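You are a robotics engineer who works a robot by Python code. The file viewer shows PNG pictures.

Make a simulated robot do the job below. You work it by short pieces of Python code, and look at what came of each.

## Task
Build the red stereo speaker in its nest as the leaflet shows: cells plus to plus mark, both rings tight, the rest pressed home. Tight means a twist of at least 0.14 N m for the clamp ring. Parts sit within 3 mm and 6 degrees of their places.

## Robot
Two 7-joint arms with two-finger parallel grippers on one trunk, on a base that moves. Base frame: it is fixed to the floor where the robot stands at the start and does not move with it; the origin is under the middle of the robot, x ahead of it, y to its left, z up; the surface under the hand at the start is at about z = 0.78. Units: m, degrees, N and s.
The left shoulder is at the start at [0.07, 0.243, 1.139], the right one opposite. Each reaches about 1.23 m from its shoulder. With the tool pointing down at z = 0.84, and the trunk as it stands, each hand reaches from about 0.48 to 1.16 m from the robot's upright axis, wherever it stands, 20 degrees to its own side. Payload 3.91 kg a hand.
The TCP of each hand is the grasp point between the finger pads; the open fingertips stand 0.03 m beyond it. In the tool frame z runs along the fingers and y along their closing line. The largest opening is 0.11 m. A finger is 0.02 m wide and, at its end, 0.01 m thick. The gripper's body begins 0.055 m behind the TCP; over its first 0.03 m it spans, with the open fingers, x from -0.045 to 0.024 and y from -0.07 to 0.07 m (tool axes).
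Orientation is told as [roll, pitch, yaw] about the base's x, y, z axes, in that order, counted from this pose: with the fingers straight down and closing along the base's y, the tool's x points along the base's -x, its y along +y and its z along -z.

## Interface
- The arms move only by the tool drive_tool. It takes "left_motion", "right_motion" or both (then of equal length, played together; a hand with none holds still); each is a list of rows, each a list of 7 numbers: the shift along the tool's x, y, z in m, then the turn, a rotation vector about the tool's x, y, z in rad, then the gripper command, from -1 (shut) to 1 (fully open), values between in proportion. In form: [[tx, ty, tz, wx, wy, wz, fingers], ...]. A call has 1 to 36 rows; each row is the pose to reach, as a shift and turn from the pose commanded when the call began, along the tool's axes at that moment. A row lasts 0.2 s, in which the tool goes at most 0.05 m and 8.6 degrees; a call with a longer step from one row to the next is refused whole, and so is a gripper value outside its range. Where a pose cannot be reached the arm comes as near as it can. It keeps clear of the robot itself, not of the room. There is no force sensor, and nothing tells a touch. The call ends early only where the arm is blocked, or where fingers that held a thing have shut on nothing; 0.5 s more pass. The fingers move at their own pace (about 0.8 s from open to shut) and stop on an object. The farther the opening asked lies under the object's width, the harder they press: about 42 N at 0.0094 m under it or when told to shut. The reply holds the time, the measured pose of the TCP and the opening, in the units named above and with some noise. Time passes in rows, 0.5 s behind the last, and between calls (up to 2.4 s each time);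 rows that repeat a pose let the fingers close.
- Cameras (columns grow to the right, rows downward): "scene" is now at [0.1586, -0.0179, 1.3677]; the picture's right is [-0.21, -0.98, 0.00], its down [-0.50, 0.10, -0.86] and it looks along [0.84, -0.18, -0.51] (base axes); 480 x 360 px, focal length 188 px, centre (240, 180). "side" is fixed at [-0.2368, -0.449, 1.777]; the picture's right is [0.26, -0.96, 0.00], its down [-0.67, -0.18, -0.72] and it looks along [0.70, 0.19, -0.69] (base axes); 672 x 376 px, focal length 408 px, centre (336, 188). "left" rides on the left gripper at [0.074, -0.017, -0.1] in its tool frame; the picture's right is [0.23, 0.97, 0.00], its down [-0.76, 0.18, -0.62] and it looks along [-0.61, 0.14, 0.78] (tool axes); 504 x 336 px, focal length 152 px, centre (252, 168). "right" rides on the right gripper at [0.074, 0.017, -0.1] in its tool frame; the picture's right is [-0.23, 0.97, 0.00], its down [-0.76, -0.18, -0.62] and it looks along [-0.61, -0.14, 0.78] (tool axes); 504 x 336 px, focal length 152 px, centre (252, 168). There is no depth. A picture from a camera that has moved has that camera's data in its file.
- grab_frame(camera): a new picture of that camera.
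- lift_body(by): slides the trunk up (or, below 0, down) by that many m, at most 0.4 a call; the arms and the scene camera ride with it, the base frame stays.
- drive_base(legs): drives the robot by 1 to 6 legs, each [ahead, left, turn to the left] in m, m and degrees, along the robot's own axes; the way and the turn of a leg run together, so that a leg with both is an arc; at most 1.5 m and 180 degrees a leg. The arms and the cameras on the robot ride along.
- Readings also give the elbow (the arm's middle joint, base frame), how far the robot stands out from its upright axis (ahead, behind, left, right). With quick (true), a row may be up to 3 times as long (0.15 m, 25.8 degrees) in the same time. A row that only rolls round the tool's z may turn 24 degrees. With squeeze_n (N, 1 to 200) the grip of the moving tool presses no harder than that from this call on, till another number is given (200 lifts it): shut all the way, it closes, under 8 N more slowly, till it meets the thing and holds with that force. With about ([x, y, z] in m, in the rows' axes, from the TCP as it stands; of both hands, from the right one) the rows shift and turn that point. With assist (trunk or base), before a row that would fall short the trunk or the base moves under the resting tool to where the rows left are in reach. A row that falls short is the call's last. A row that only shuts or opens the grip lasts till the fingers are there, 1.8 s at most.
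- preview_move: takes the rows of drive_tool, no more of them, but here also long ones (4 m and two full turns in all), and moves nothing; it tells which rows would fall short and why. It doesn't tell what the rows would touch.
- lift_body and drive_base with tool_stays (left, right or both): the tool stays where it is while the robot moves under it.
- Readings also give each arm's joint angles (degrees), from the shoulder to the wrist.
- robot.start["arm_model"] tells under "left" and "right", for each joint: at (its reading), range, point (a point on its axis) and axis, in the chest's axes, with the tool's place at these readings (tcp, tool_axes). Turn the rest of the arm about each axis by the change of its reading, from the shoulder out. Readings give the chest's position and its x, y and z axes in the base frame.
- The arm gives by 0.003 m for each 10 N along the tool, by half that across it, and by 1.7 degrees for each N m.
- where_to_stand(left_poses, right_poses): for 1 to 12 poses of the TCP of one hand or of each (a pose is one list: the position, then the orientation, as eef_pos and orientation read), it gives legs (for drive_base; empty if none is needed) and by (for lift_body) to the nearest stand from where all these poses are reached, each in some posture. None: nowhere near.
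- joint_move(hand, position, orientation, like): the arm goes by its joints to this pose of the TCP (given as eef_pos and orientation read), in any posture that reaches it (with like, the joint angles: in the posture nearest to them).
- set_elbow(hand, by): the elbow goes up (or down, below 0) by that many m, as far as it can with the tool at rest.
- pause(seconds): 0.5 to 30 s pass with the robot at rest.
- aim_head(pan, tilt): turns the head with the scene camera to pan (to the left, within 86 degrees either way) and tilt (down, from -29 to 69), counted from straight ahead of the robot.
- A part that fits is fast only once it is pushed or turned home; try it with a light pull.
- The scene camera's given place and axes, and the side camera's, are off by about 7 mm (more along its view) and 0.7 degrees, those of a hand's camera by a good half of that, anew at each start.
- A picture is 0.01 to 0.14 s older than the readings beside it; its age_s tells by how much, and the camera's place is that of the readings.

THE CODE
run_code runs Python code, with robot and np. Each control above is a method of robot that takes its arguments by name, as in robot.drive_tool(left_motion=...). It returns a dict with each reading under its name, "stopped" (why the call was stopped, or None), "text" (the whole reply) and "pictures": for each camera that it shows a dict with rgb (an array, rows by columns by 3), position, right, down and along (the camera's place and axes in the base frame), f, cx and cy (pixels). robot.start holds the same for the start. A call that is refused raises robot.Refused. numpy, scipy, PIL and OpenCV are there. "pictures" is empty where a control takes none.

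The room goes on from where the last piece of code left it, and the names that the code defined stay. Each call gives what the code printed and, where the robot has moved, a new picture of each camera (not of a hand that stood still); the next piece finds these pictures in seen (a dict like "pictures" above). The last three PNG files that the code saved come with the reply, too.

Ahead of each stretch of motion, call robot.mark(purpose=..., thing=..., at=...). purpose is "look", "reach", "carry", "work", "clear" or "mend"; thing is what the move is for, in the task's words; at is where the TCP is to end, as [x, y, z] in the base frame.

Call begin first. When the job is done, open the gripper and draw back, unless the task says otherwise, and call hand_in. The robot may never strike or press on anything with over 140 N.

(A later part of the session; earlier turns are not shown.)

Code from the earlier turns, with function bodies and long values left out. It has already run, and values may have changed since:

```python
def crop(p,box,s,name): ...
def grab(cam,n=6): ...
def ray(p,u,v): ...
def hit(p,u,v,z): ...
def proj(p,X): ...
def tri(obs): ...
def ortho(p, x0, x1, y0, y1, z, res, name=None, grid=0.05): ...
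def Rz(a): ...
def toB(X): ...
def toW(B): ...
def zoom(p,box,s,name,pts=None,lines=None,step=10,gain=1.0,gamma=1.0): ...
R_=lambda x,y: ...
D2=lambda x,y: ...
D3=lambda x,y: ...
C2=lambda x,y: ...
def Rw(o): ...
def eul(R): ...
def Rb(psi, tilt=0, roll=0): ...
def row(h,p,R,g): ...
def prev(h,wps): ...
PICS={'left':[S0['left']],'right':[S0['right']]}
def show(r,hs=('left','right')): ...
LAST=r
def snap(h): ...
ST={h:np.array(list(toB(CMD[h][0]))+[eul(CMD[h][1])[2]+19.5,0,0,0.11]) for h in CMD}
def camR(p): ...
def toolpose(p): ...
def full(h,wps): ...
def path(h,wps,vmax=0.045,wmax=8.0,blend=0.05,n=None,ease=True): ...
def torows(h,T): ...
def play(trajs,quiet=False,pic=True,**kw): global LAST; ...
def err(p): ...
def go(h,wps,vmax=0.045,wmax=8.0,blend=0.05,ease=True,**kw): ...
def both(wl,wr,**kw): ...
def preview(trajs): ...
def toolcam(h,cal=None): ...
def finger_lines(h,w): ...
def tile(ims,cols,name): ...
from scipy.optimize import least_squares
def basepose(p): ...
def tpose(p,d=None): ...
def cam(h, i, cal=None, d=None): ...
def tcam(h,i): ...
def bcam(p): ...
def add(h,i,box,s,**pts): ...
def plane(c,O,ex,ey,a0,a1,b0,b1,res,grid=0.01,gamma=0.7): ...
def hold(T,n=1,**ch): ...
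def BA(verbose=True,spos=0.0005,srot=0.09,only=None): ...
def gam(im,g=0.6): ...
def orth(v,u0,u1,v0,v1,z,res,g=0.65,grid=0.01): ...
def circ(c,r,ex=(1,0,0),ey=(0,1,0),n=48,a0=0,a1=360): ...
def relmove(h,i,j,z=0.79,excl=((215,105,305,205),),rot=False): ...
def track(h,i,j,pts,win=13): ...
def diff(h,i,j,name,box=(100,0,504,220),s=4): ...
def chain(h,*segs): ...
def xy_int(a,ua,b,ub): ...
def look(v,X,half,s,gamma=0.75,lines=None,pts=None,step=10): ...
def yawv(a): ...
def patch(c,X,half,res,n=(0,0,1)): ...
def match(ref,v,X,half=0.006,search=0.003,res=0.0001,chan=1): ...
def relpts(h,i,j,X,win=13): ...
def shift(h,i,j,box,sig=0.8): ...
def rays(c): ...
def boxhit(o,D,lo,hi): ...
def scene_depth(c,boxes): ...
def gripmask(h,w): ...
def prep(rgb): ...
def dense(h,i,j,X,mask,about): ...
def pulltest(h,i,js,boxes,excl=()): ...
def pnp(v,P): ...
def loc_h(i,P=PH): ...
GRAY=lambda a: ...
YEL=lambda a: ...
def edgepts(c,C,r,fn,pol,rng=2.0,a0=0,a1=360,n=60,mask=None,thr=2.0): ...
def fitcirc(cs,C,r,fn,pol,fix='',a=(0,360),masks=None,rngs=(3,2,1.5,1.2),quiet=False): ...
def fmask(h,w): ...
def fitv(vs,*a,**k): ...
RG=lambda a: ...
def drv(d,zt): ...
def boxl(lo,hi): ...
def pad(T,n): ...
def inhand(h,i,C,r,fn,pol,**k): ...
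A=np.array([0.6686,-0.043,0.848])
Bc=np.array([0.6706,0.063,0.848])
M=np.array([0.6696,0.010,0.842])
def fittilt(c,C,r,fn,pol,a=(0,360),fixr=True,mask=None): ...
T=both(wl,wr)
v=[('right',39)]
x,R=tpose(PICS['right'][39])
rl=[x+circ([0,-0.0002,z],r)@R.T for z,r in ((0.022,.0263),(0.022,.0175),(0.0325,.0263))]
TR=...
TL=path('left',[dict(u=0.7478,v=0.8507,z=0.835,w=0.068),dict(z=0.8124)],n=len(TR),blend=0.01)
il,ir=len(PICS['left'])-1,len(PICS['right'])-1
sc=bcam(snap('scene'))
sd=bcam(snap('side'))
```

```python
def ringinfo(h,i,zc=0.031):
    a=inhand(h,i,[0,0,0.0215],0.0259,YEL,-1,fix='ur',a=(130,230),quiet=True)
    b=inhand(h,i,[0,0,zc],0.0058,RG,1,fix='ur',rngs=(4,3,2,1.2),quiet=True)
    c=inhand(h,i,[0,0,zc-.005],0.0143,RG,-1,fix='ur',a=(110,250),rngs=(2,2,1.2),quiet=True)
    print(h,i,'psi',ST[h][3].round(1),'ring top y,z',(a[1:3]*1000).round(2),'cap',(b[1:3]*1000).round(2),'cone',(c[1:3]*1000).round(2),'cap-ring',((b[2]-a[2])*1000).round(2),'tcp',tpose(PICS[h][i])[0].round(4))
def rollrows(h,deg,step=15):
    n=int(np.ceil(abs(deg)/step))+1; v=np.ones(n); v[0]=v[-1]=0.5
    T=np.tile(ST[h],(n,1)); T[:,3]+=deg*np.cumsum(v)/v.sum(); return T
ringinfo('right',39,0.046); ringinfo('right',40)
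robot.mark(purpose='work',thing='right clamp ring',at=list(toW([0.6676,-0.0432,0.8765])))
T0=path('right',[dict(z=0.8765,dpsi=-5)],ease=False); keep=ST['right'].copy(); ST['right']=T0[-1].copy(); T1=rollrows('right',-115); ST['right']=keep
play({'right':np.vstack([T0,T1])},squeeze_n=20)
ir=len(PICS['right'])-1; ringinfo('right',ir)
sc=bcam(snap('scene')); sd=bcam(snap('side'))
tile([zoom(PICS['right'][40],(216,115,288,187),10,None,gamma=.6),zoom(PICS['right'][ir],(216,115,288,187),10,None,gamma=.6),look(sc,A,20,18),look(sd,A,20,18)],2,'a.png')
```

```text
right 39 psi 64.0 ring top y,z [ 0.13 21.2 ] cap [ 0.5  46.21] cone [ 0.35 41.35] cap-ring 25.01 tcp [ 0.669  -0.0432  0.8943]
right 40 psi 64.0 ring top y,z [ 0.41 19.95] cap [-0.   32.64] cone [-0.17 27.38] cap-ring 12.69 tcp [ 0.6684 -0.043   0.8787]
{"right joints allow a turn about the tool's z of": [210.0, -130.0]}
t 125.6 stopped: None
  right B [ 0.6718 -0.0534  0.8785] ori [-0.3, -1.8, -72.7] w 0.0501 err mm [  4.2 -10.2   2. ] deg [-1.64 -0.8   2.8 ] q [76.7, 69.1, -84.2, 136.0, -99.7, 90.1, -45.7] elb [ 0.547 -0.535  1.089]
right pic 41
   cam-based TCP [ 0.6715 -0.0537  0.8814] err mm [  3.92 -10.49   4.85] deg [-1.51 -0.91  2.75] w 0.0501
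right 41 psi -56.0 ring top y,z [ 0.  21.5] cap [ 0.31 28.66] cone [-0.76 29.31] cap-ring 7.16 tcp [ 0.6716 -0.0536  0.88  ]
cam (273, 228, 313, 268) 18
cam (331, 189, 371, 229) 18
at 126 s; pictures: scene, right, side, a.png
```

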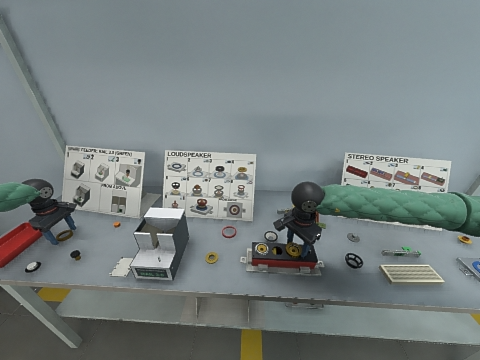

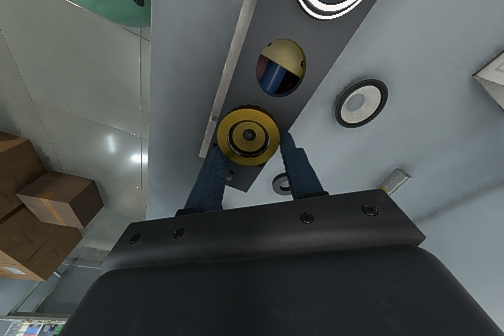

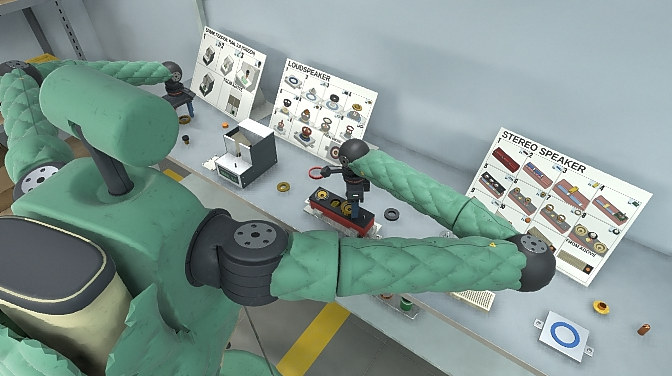

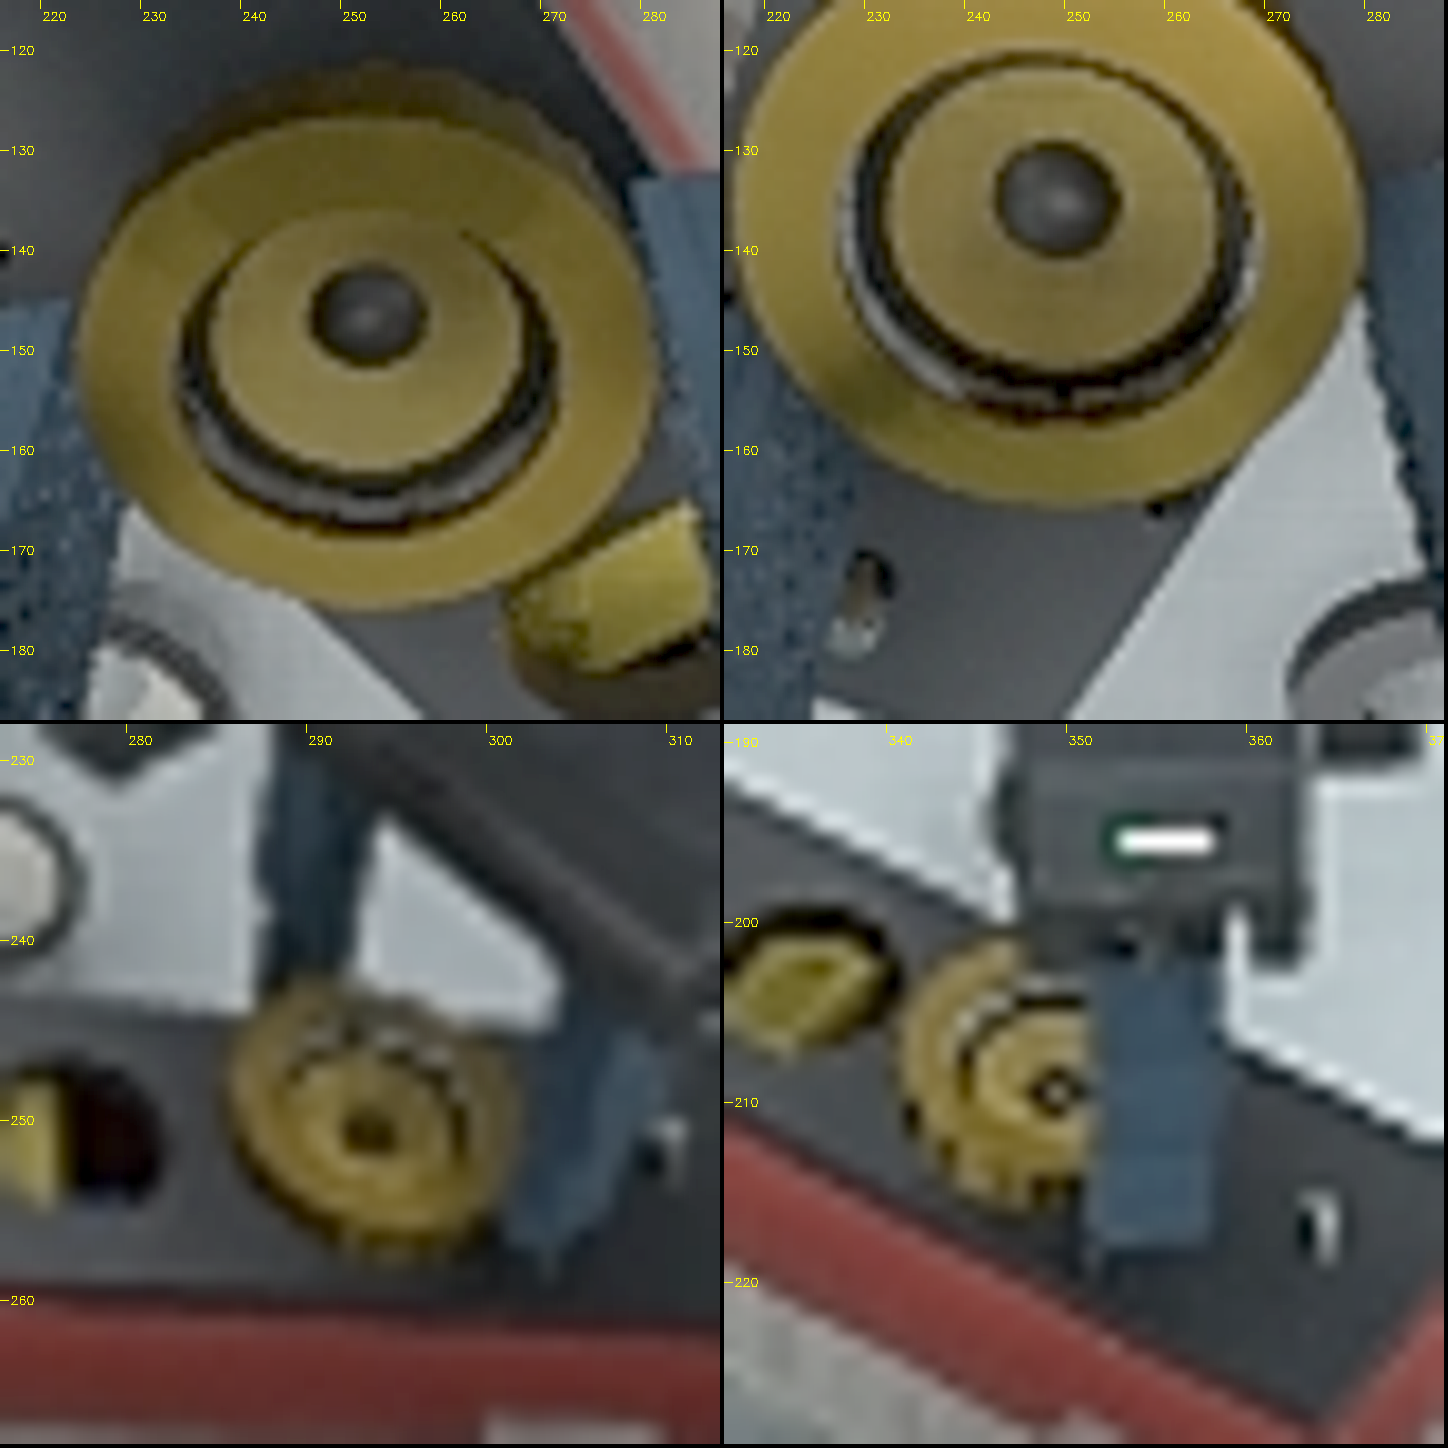

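```python
print(LAST['text'])
p=snap('right'); err(p)
v=[('right',41)]
cap=fitv(v,[0.669,-0.042,0.8483],0.0058,RG,1,fix='zr',rngs=(5,3,2,1.2))
cone=fitv(v,[*cap[:2],0.8533],0.0143,RG,-1,fix='z',rngs=(2,2,1.2))
ro=fitv(v,[*cap[:2],0.858],0.0259,YEL,-1,fix='z',a=(-150,10),rngs=(3,2,1.2))
ro=fitv(v,[*cone[:2],0.858],0.0259,YEL,-1,fix='uvr',a=(-150,10),rngs=(3,2,1.2))
ri=fitv(v,[*cone[:2],0.858],0.0175,YEL,1,fix='uv',rngs=(1.5,1.2,1.2))
fittilt(cam('right',41),[*cone[:2],0.858],0.0175,YEL,1)
fittilt(cam('right',41),cone[:3],0.0143,RG,-1)
fitv(v,[0.6696,0.0105,0.8438],0.0173,GRAY,0,fix='z')
v=[('right',40)]
cone0=fitv(v,[0.6686,-0.043,0.8533],0.0143,RG,-1,fix='zr',a=(-30,160),rngs=(2,2,1.2))
fitv(v,[*cone0[:2],0.859],0.0259,YEL,-1,fix='uvr',a=(10,120),rngs=(3,2,1.2))
tile([look(('right',41),A+[0,0,.006],40,9,gamma=.6,lines=[circ(ro[:3],.0259),circ(ro[:3],.0175)]),look(('right',41),A+[0,0,.006],40,9,gamma=.6),look(sc,M,45,8),look(sd,M,45,8)],2,'a.png')
```

```text
time_s: 125.6
left_eef_pos: [0.9884, 0.5504, 0.8117]
left_orientation: [0.4, -0.3, 65.6]
left_width: 0.0687
left_joint angles: [100.7, 59.3, -120.6, 83.2, 98.1, -69.4, 91.6]
left_elbow: [0.5432, 0.7291, 1.1738]
right_eef_pos: [0.6154, -0.2746, 0.8785]
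right_orientation: [-0.3, -1.8, -72.7]
right_width: 0.0501
right_joint angles: [76.7, 69.1, -84.2, 136.0, -99.7, 90.1, -45.7]
right_elbow: [0.3373, -0.6874, 1.0893]
right joints allow a turn about the tool's z of: [210.0, -130.0]
trunk travel left (down, up): [-0.584, 0.356]
robot x, y, heading: [0.1095, 0.0705, -5.1]
stands out: [0.892, 0.27, 0.777, 0.817]
chest position: [0.1191, 0.0671, 1.1377]
chest axes: [[0.996, -0.0887, -0.0077], [0.0887, 0.9961, 0.0026], [0.0074, -0.0033, 1.0]]
head pan, tilt: [-12.0, 30.4]
right pic 42
   cam-based TCP [ 0.6715 -0.0537  0.8814] err mm [  3.92 -10.49   4.85] deg [-1.51 -0.91  2.75] w 0.0501
circle [ 0.664  -0.044   0.8483  0.0058] n [60] med res mm 0.16
circle [ 0.6637 -0.044   0.8533  0.0146] n [60] med res mm 0.2
circle [ 0.6655 -0.0467  0.858   0.0246] n [43] med res mm 0.16
circle [ 0.6637 -0.044   0.8601  0.0259] n [40] med res mm 0.36
circle [ 0.6637 -0.044   0.8576  0.0184] n [52] med res mm 0.22
centre [ 0.6623 -0.042   0.8621] normal tilt deg [-4.5 -1.4] res 0.14
centre [ 0.6632 -0.0431  0.8549] normal tilt deg [-4.4  0.2] res 0.06
circle [0.6659 0.01   0.8438 0.0175] n [45] med res mm 0.07
circle [ 0.6676 -0.0443  0.8533  0.0143] n [60] med res mm 0.1
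circle [ 0.6676 -0.0443  0.8604  0.0259] n [60] med res mm 0.23
('right', 41) (214, 99, 294, 179) 9
('right', 41) (214, 99, 294, 179) 9
cam (232, 203, 322, 293) 8
cam (292, 159, 382, 249) 8
at 126 s; pictures: a.png
```

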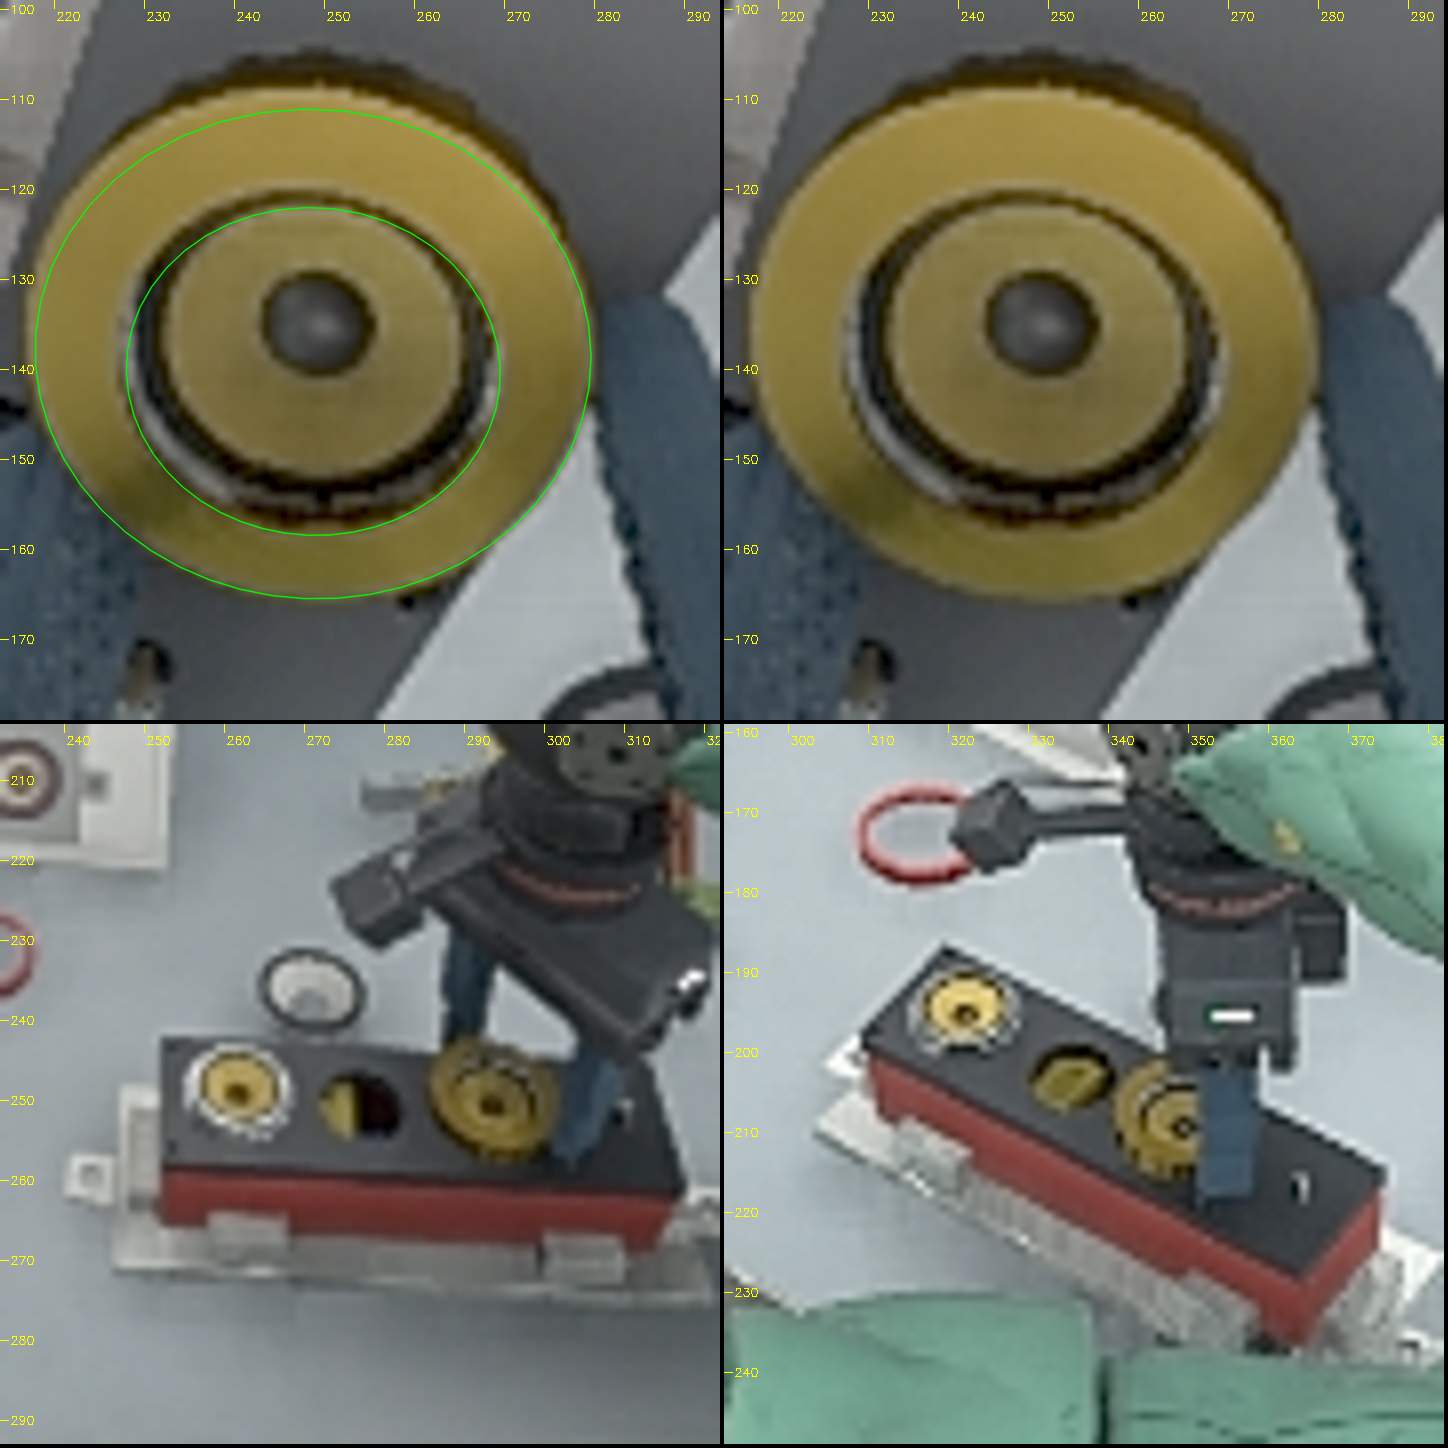

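```python
PP={'fr':[0.6426,-0.0686,0.846],'br':[0.6936,-0.0696,0.846],'fl':[0.6457,0.0914,0.846],'bl':[0.6967,0.0904,0.846]}
ims=[look(v,PP[k],11,16,gamma=.5,step=5) for v,k in [(('right',31),'bl'),(('right',31),'fl'),(('right',30),'bl'),(('right',30),'fl'),(('left',31),'fr'),(('left',31),'br'),(('left',25),'fr'),(('left',25),'br'),(('right',39),'fr'),(('right',39),'br'),(('right',41),'fr'),(('right',41),'br'),(('right',40),'fr'),(('right',40),'br')]]+[look(sc,PP['fr'],11,16,gamma=.5,step=5),look(sd,PP['fr'],11,16,gamma=.5,step=5)]
tile(ims,4,'a.png')
```

```text
('right', 31) (383, 132, 405, 154) 16
('right', 31) (408, 74, 430, 96) 16
('right', 30) (361, 117, 383, 139) 16
('right', 30) (375, 67, 397, 89) 16
('left', 31) (104, 123, 126, 145) 16
('left', 31) (134, 163, 156, 185) 16
('left', 25) (299, 77, 321, 99) 16
('left', 25) (229, 59, 251, 81) 16
('right', 39) (247, 91, 269, 113) 16
('right', 39) (207, 123, 229, 145) 16
('right', 41) (208, 135, 230, 157) 16
('right', 41) (254, 153, 276, 175) 16
('right', 40) (246, 97, 268, 119) 16
('right', 40) (203, 131, 225, 153) 16
cam (292, 244, 314, 266) 16
cam (342, 207, 364, 229) 16
at 126 s; pictures: a.png
```

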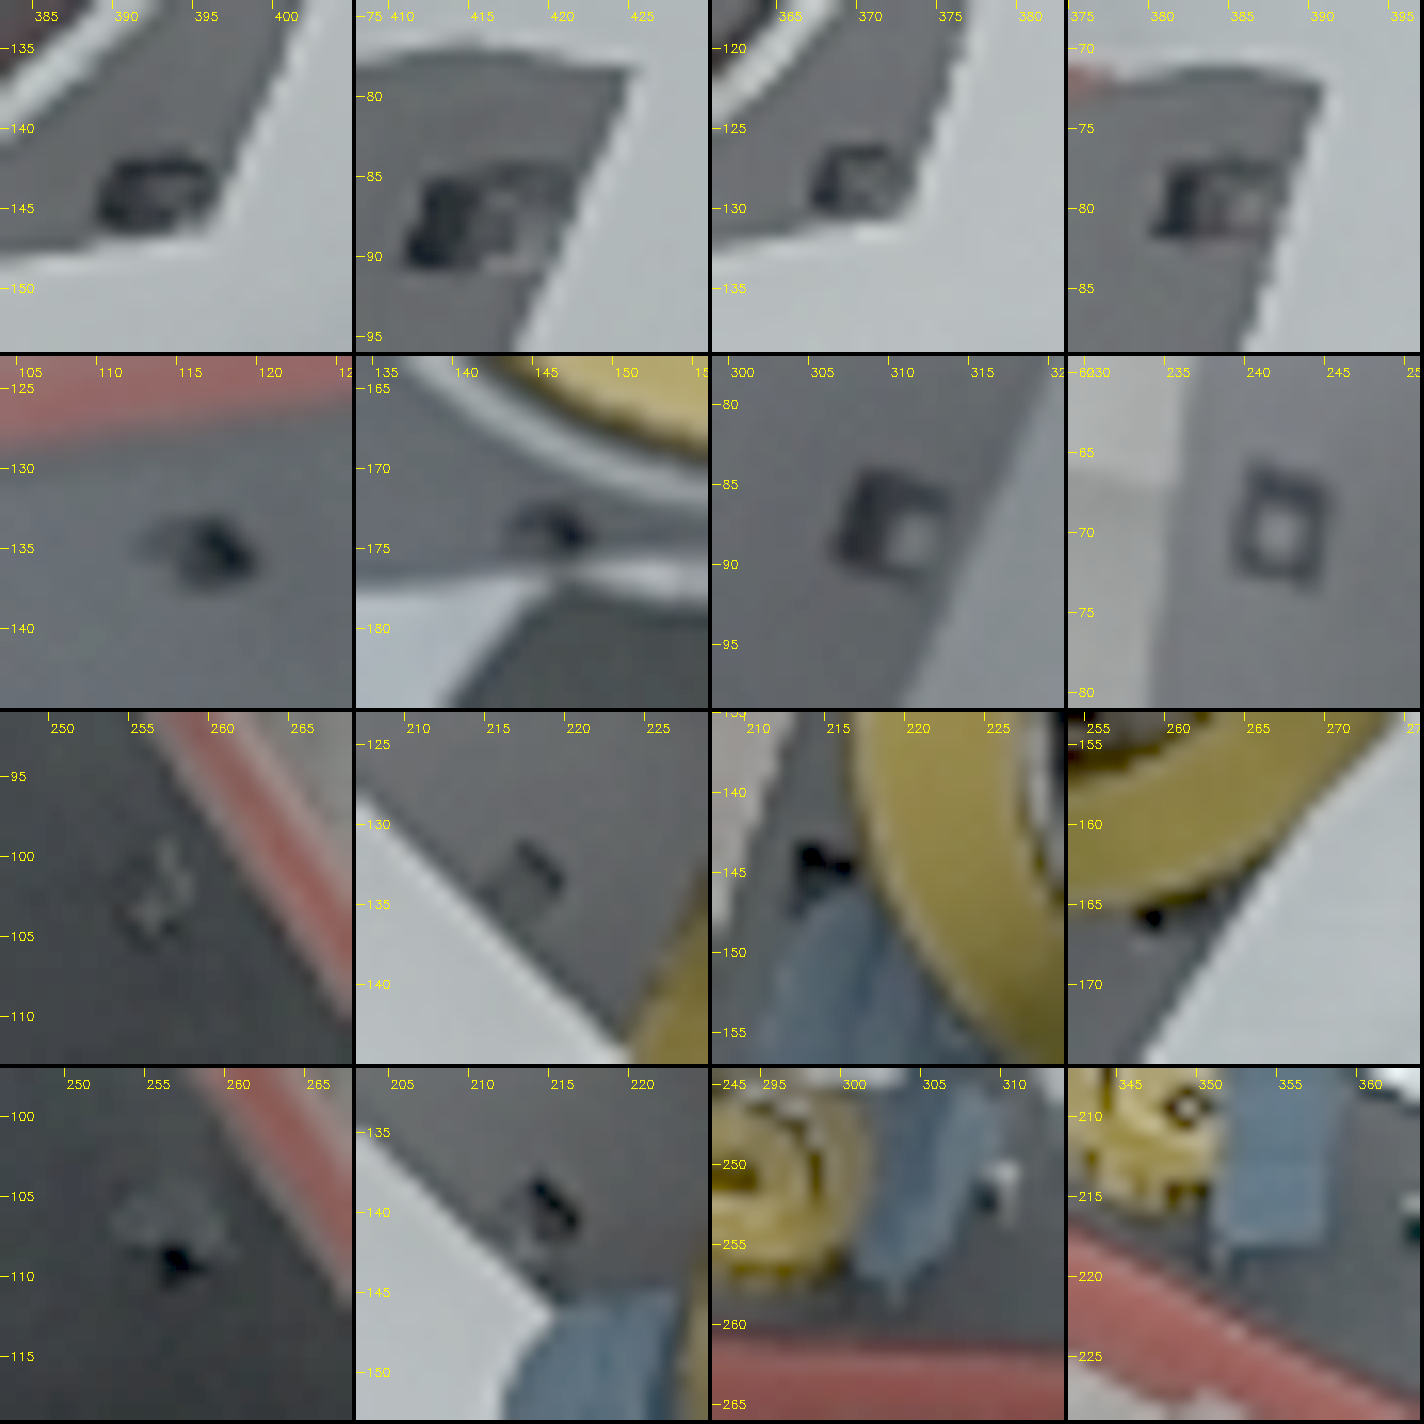

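```python
robot.mark(purpose='mend',thing='right clamp ring',at=list(toW([0.6676,-0.0432,0.8855])))
T=np.tile(ST['right'],(9,1))
T[:,3]=[-52,-47,-42,-38,-34,-31,-28,-26,-26]
T[:,6]=[0,0,0.057,0.057,0.057,0.057,0.06,0.06,0.06]
T[-2:,2]=[0.881,0.8855]
play({'right':T})
ir=len(PICS['right'])-1
v=[('right',ir)]
cap=fitv(v,[0.669,-0.042,0.8483],0.0058,RG,1,fix='zr',rngs=(5,3,2,1.2))
fittilt(cam('right',ir),[*cap[:2],0.8533],0.0143,RG,-1,a=(-150,100))
fittilt(cam('right',ir),[0.6705,0.063,0.8533],0.0143,RG,-1)
fitv(v,[0.6696,0.0105,0.8438],0.0173,GRAY,0,fix='z')
sc=bcam(snap('scene')); sd=bcam(snap('side'))
tile([look(('right',ir),A+[0,0,.006],45,8,gamma=.6),look(('right',ir),Bc,60,6,gamma=.6),look(sc,M,45,8),look(sd,M,45,8)],2,'a.png')
```

```text
{"right joints allow a turn about the tool's z of": [240.0, -100.0]}
t 127.9 stopped: None
  right B [ 0.6689 -0.0439  0.8841] ori [0.0, 0.1, -45.6] w 0.0598 err mm [ 1.3 -0.7 -1.4] deg [ 0.04  0.09 -0.1 ] q [76.5, 69.0, -83.3, 136.1, -98.0, 89.0, -72.5] elb [ 0.548 -0.538  1.092]
right pic 43
   cam-based TCP [ 0.6678 -0.0441  0.8853] err mm [ 0.23 -0.88 -0.18] deg [ 0.11  0.18 -0.26] w 0.0598
circle [ 0.6672 -0.0444  0.8483  0.0058] n [60] med res mm 0.09
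centre [ 0.6677 -0.0446  0.8528] normal tilt deg [0.8 0.1] res 0.08
centre [0.6654 0.0578 0.8623] normal tilt deg [ 0.9 -2.6] res 0.14
circle [0.6693 0.0082 0.8438 0.0173] n [54] med res mm 0.09
('right', 43) (208, 102, 298, 192) 8
('right', 43) (311, 4, 431, 124) 6
cam (233, 203, 323, 293) 8
cam (292, 159, 382, 249) 8
at 128 s; pictures: scene, right, side, a.png
```

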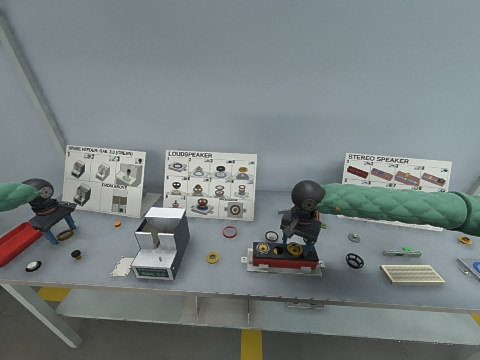

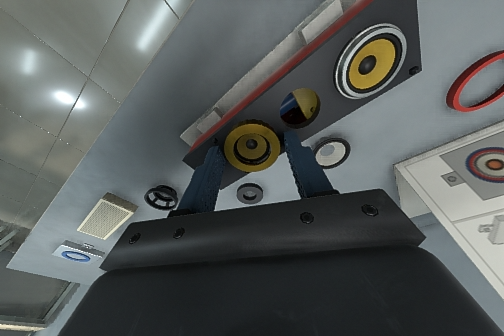

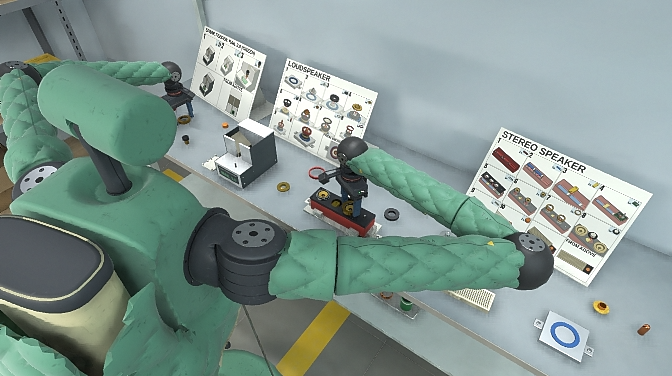

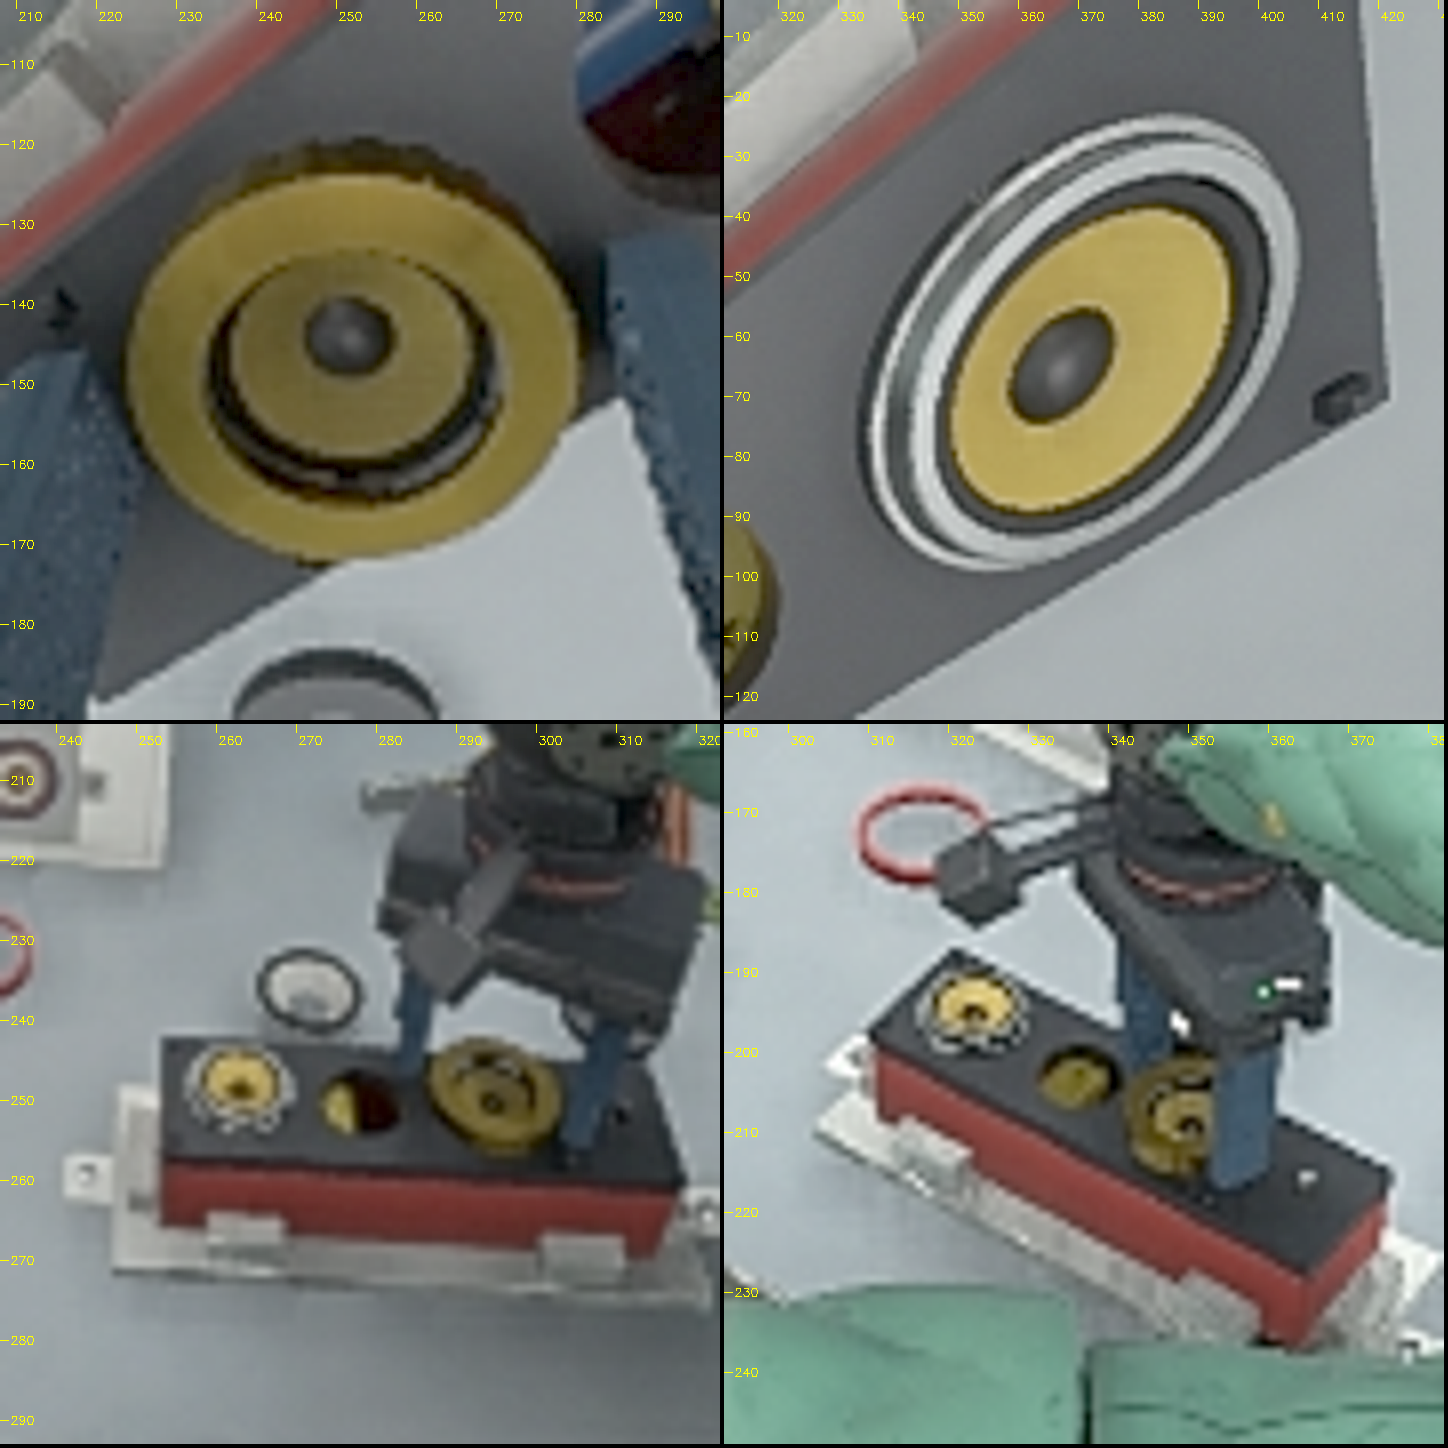

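```python
v=[('right',43)]
bc=fitv(v,[0.6705,0.061,0.848],0.0215,GRAY,2,fix='z',a=(120,300),rngs=(2,1.5,1.2))
bc=fitv(v,[0.6705,0.061,0.848],0.0215,GRAY,2,fix='zr',a=(120,300),rngs=(2,1.5,1.2))
y=fitv(v,[0.6705,0.061,0.8533],0.0143,RG,-1,fix='z',rngs=(5,3,2,1.2))
print('B cone edge'); fitv(v,[*bc[:2],0.8533],0.0143,RG,-1,fix='uv',rngs=(3,2,1.2))
print('B surround outer'); fitv(v,[*bc[:2],0.854],0.0171,GRAY,1,fix='uv',rngs=(2,2,1.2))
print('B flange outer'); fitv(v,[*bc[:2],0.854],0.0195,GRAY,-1,fix='uv',rngs=(2,1.5,1.2))
print('B cap'); fitv(v,[*bc[:2],0.849],0.0058,RG,1,fix='uv',rngs=(3,2,1.2))
print('A'); cap=fitv(v,[0.6675,-0.0445,0.8483],0.0058,RG,1,fix='z')
cone=fitv(v,[0.6675,-0.0445,0.8533],0.0143,RG,-1,fix='z',a=(-150,90))
print('ring'); ro=fitv(v,[0.6675,-0.0445,0.859],0.0259,lambda a:a[...,0]+a[...,1]-1.5*a[...,2],-1,fix='z',rngs=(2,1.5,1.2))
Y2=lambda a:a[...,0]+a[...,1]-1.5*a[...,2]
fitv(v,[*cone[:2],0.859],0.0259,Y2,-1,fix='uv',rngs=(2,1.5,1.2))
fittilt(cam('right',43),ro[:3],0.0259,Y2,-1,mask=fmask('right',0.0598))
c=cam('right',43)
def postl(c0,h,s=0.00225):
    return boxl([c0[0]-s,c0[1]-s,0.8438],[c0[0]+s,c0[1]+s,0.8438+h])
ims=[]
for vv,b in ((('right',43),bc),(('right',31),[0.6716,0.0623]),(('right',33),None)):
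    if b is None: b=fitv([vv],Bc,0.0215,GRAY,2,fix='z')
    for sg in (1,-1):
        P=[b[0]+sg*0.0255+0.0005,b[1]+0.0262-sg*0.0005,0.846]
        if proj(cam(*vv),P)[1]>10: ims+= [look(vv,P,11,16,gamma=.5,step=5),look(vv,P,11,16,gamma=.5,step=5,lines=postl(P,0.006,0.002))]
tile(ims,4,'a.png')
```

```text
circle [0.6706 0.0612 0.848  0.0217] n [60] med res mm 0.0
circle [0.6704 0.0611 0.848  0.0215] n [60] med res mm 0.07
circle [0.6694 0.0604 0.8533 0.0142] n [60] med res mm 0.05
B cone edge
circle [0.6704 0.0611 0.8514 0.0144] n [60] med res mm 0.07
B surround outer
circle [0.6704 0.0611 0.8531 0.0174] n [60] med res mm 0.09
B flange outer
circle [0.6704 0.0611 0.853  0.0198] n [60] med res mm 0.06
B cap
circle [0.6704 0.0611 0.8465 0.0059] n [60] med res mm 0.09
A
circle [ 0.6672 -0.0444  0.8483  0.0058] n [60] med res mm 0.1
circle [ 0.6673 -0.0444  0.8533  0.0143] n [60] med res mm 0.09
ring
circle [ 0.6681 -0.0445  0.859   0.026 ] n [43] med res mm 0.08
circle [ 0.6673 -0.0444  0.8598  0.0256] n [54] med res mm 0.41
centre [ 0.6678 -0.0444  0.8588] normal tilt deg [3.5 1.4] res 0.13
('right', 43) (402, 60, 424, 82) 16
('right', 43) (402, 60, 424, 82) 16
('right', 31) (380, 133, 402, 155) 16
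('right', 31) (380, 133, 402, 155) 16
('right', 31) (404, 76, 426, 98) 16
('right', 31) (404, 76, 426, 98) 16
circle [0.6704 0.0619 0.848  0.0215] n [60] med res mm 0.14
('right', 33) (379, 133, 401, 155) 16
('right', 33) (379, 133, 401, 155) 16
('right', 33) (402, 76, 424, 98) 16
('right', 33) (402, 76, 424, 98) 16
at 128 s; pictures: a.png
```

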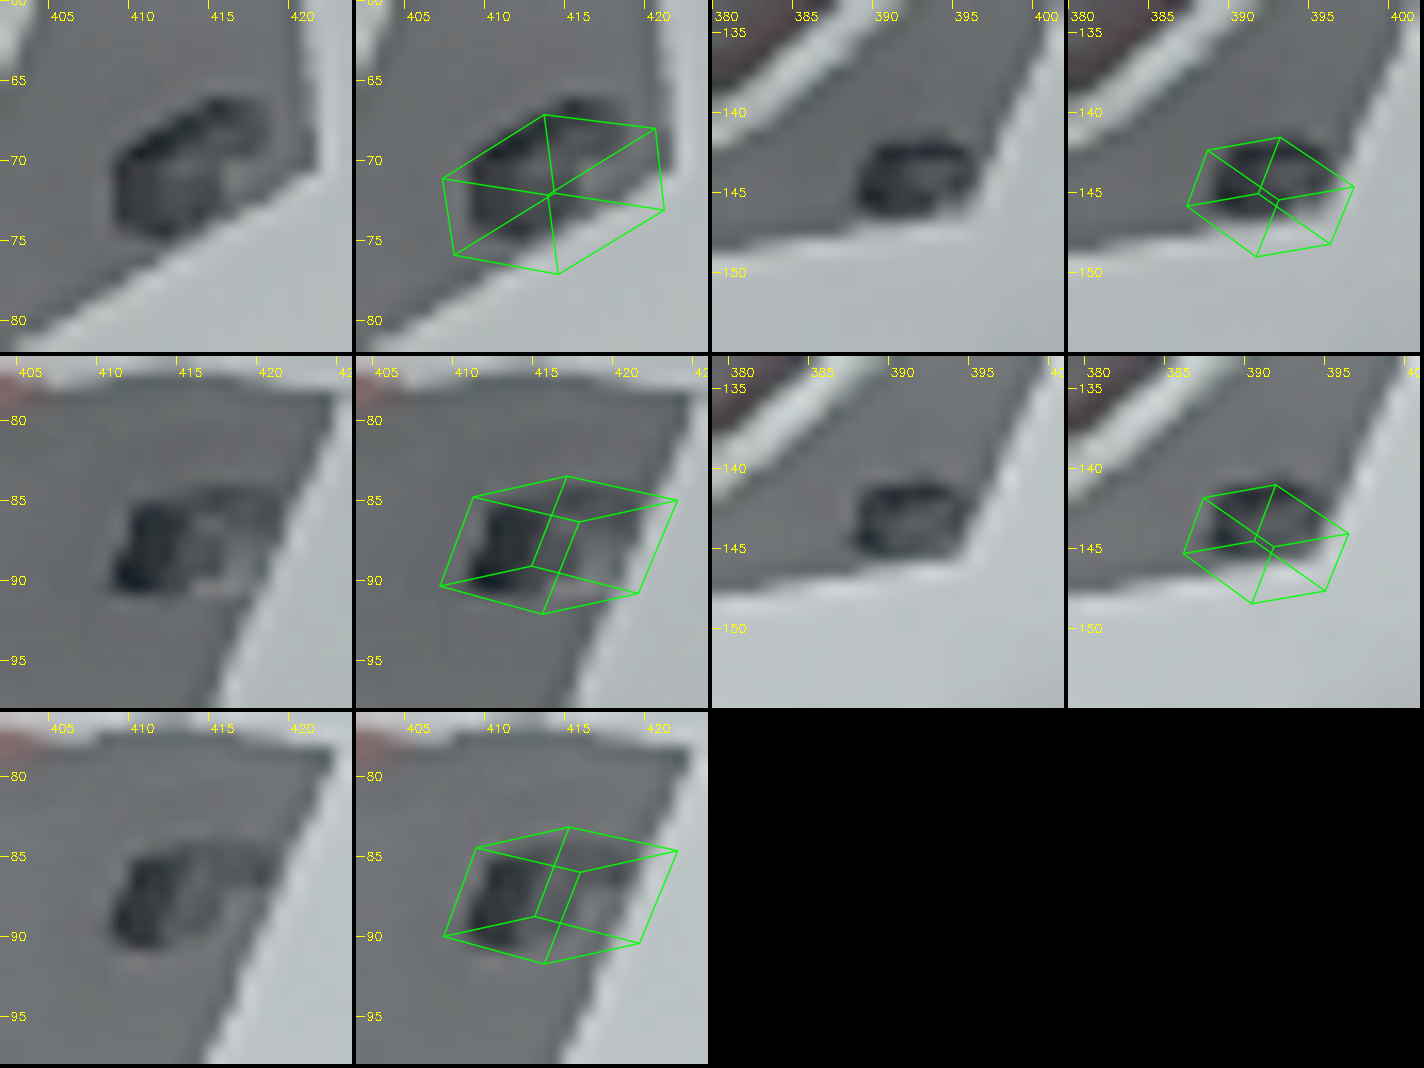

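```python
def ringfit(h,i,C,show=False):
    c=cam(h,i); mk=fmask(h,PICS[h][i]['w']); az=np.degrees(np.arctan2(*(C[:2]-c['position'][:2])[::-1]))
    y=np.r_[C,0,0]
    for rng in (2.5,1.5,1.3):
        Eo=np.vstack([edgepts(c,y[:3],0.0259,GRAY,-1,rng,az+100,az+260,n=60,mask=mk),edgepts(c,y[:3],0.0259,Y2,-1,rng,az-100,az+100,n=60,mask=mk,thr=8)])
        Ei=edgepts(c,y[:3],0.0176,GRAY,1,min(rng,1.5),az-60,az+60,n=40,mask=mk)
        Dn=np.array([ray(c,*q) for q in np.vstack([Eo,Ei])]); rr=np.r_[[0.0259]*len(Eo),[0.0176]*len(Ei)]
        def f(y):
            n=np.array([y[3],y[4],1.]);n/=np.linalg.norm(n)
            t=((y[:3]-c['position'])@n)/(Dn@n); P=c['position']+Dn*t[:,None]
            return (np.linalg.norm(P-y[:3],axis=1)-rr)*1000
        o=least_squares(f,y,loss='cauchy',f_scale=0.3,x_scale=[1e-3]*3+[.05]*2); y=o.x
    print(h,i,'ring',y[:3].round(4),'tilt',np.degrees(y[3:]).round(1),'res',np.median(abs(o.fun)).round(2),len(Eo),len(Ei))
    return y,np.vstack([Eo,Ei])
ims=[]
for i,C in ((37,[0.7272,-0.5953,0.790]),(39,[0.669,-0.0432,0.873]),(40,[0.6684,-0.043,0.858]),(43,[0.6678,-0.0444,0.859])):
    y,E=ringfit('right',i,np.array(C)); ims.append(zoom(PICS['right'][i],(216,112,288,184),10,None,gamma=.6,lines=[proj(cam('right',i),circ(y[:3],r)) for r in (0.0259,0.0176)]))
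tile(ims,2,'a.png')
```

```text
right 37 ring [ 0.7274 -0.595   0.7907] tilt [2.3 0.8] res 0.16 104 40
right 39 ring [ 0.6689 -0.044   0.8738] tilt [-0.6 -0.6] res 0.16 57 39
right 40 ring [ 0.6684 -0.0431  0.8586] tilt [ 0.8 -0.4] res 0.14 80 40
right 43 ring [ 0.668  -0.0444  0.8592] tilt [0.6 0.2] res 0.08 91 40
at 128 s; pictures: a.png
```

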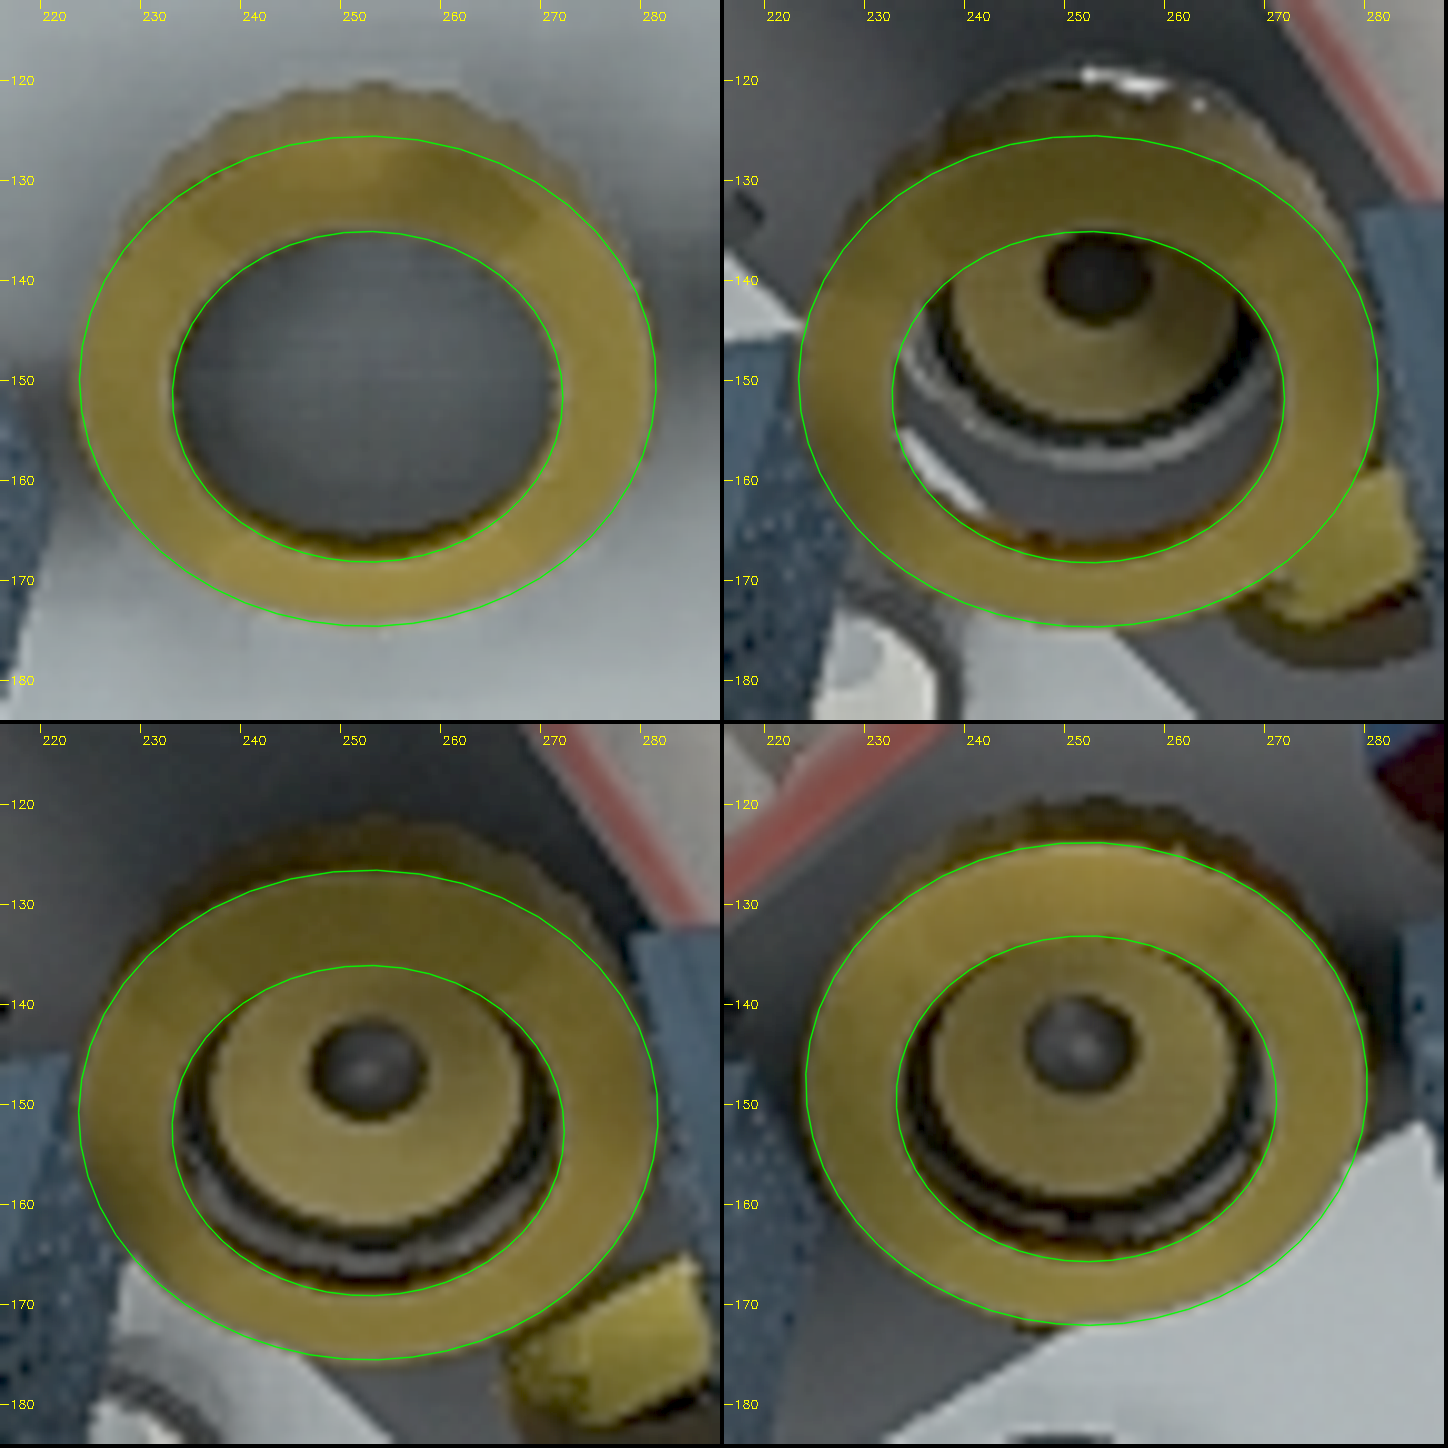

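```python
def seq(h,*fs):
    keep=ST[h].copy(); out=[]
    for f in fs:
        T=f(); out.append(T); ST[h]=T[-1].copy()
    ST[h]=keep; return np.vstack(out)
def one(h,**k): return full(h,[k])[1:]
def ringstate(h,i):
    x,R=tpose(PICS[h][i]); c=cam(h,i); az=np.degrees(np.arctan2(*(x[:2]-c['position'][:2])[::-1]))
    y,_=ringfit(h,i,x+R@[0,0,0.0255])
    cone=fitv([(h,i)],[*y[:2],y[2]-0.0055],0.0143,RG,-1,fix='uvr',a=(az-70,az+70),rngs=(2.5,1.5,1.2),quiet=True)
    cap=fitv([(h,i)],[*y[:2],y[2]-0.0105],0.0058,RG,1,fix='uvr',rngs=(3,2,1.2),quiet=True)
    print('   psi',ST[h][3].round(1),'ring in tool',(R.T@(y[:3]-x)*1000).round(2),'ring-cone',((y[2]-cone[2])*1000).round(2),'ring-cap',((y[2]-cap[2])*1000).round(2))
    return y
ringstate('right',43)
robot.mark(purpose='work',thing='right clamp ring',at=list(toW([0.6673,-0.0435,0.884])))
h='right'
T=seq(h,lambda:rollrows(h,82,21),lambda:one(h,psi=64,u=0.6673,v=-0.0435),lambda:one(h,w=0),lambda:one(h,z=0.8838,dpsi=-5),lambda:rollrows(h,-145,15))
play({h:T},squeeze_n=20)
ir=len(PICS['right'])-1; ringstate('right',ir)
sc=bcam(snap('scene')); sd=bcam(snap('side'))
tile([zoom(PICS['right'][43],(216,112,288,184),10,None,gamma=.6),zoom(PICS['right'][ir],(216,112,288,184),10,None,gamma=.6),look(sc,A,20,18),look(sd,A,20,18)],2,'a.png')
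```

```text
right 43 ring [ 0.6679 -0.0444  0.8593] tilt [0.7 0.2] res 0.08 92 40
   psi -26.0 ring in tool [ 0.24 -0.56 25.46] ring-cone 6.71 ring-cap 11.97
{"right joints allow a turn about the tool's z of": [180.0, -160.0]}
t 133.2 stopped: None
  right B [ 0.6687 -0.0443  0.884 ] ori [0.0, 0.0, -105.5] w 0.0513 err mm [ 1.4 -0.8  0.2] deg [ 0.  0. -0.] q [75.2, 68.9, -82.0, 136.1, -98.3, 89.6, -12.7] elb [ 0.547 -0.533  1.085]
right pic 44
   cam-based TCP [ 0.6687 -0.0444  0.8848] err mm [ 1.42 -0.92  0.96] deg [ 0.03 -0.02 -0.04] w 0.0513
right 44 ring [ 0.6687 -0.0435  0.8586] tilt [-0.1 -0.2] res 0.09 82 40
   psi -86.0 ring in tool [ 0.93  0.09 25.76] ring-cone 5.5 ring-cap 10.36
cam (274, 228, 314, 268) 18
cam (331, 189, 371, 229) 18
at 133 s; pictures: scene, right, side, a.png
```

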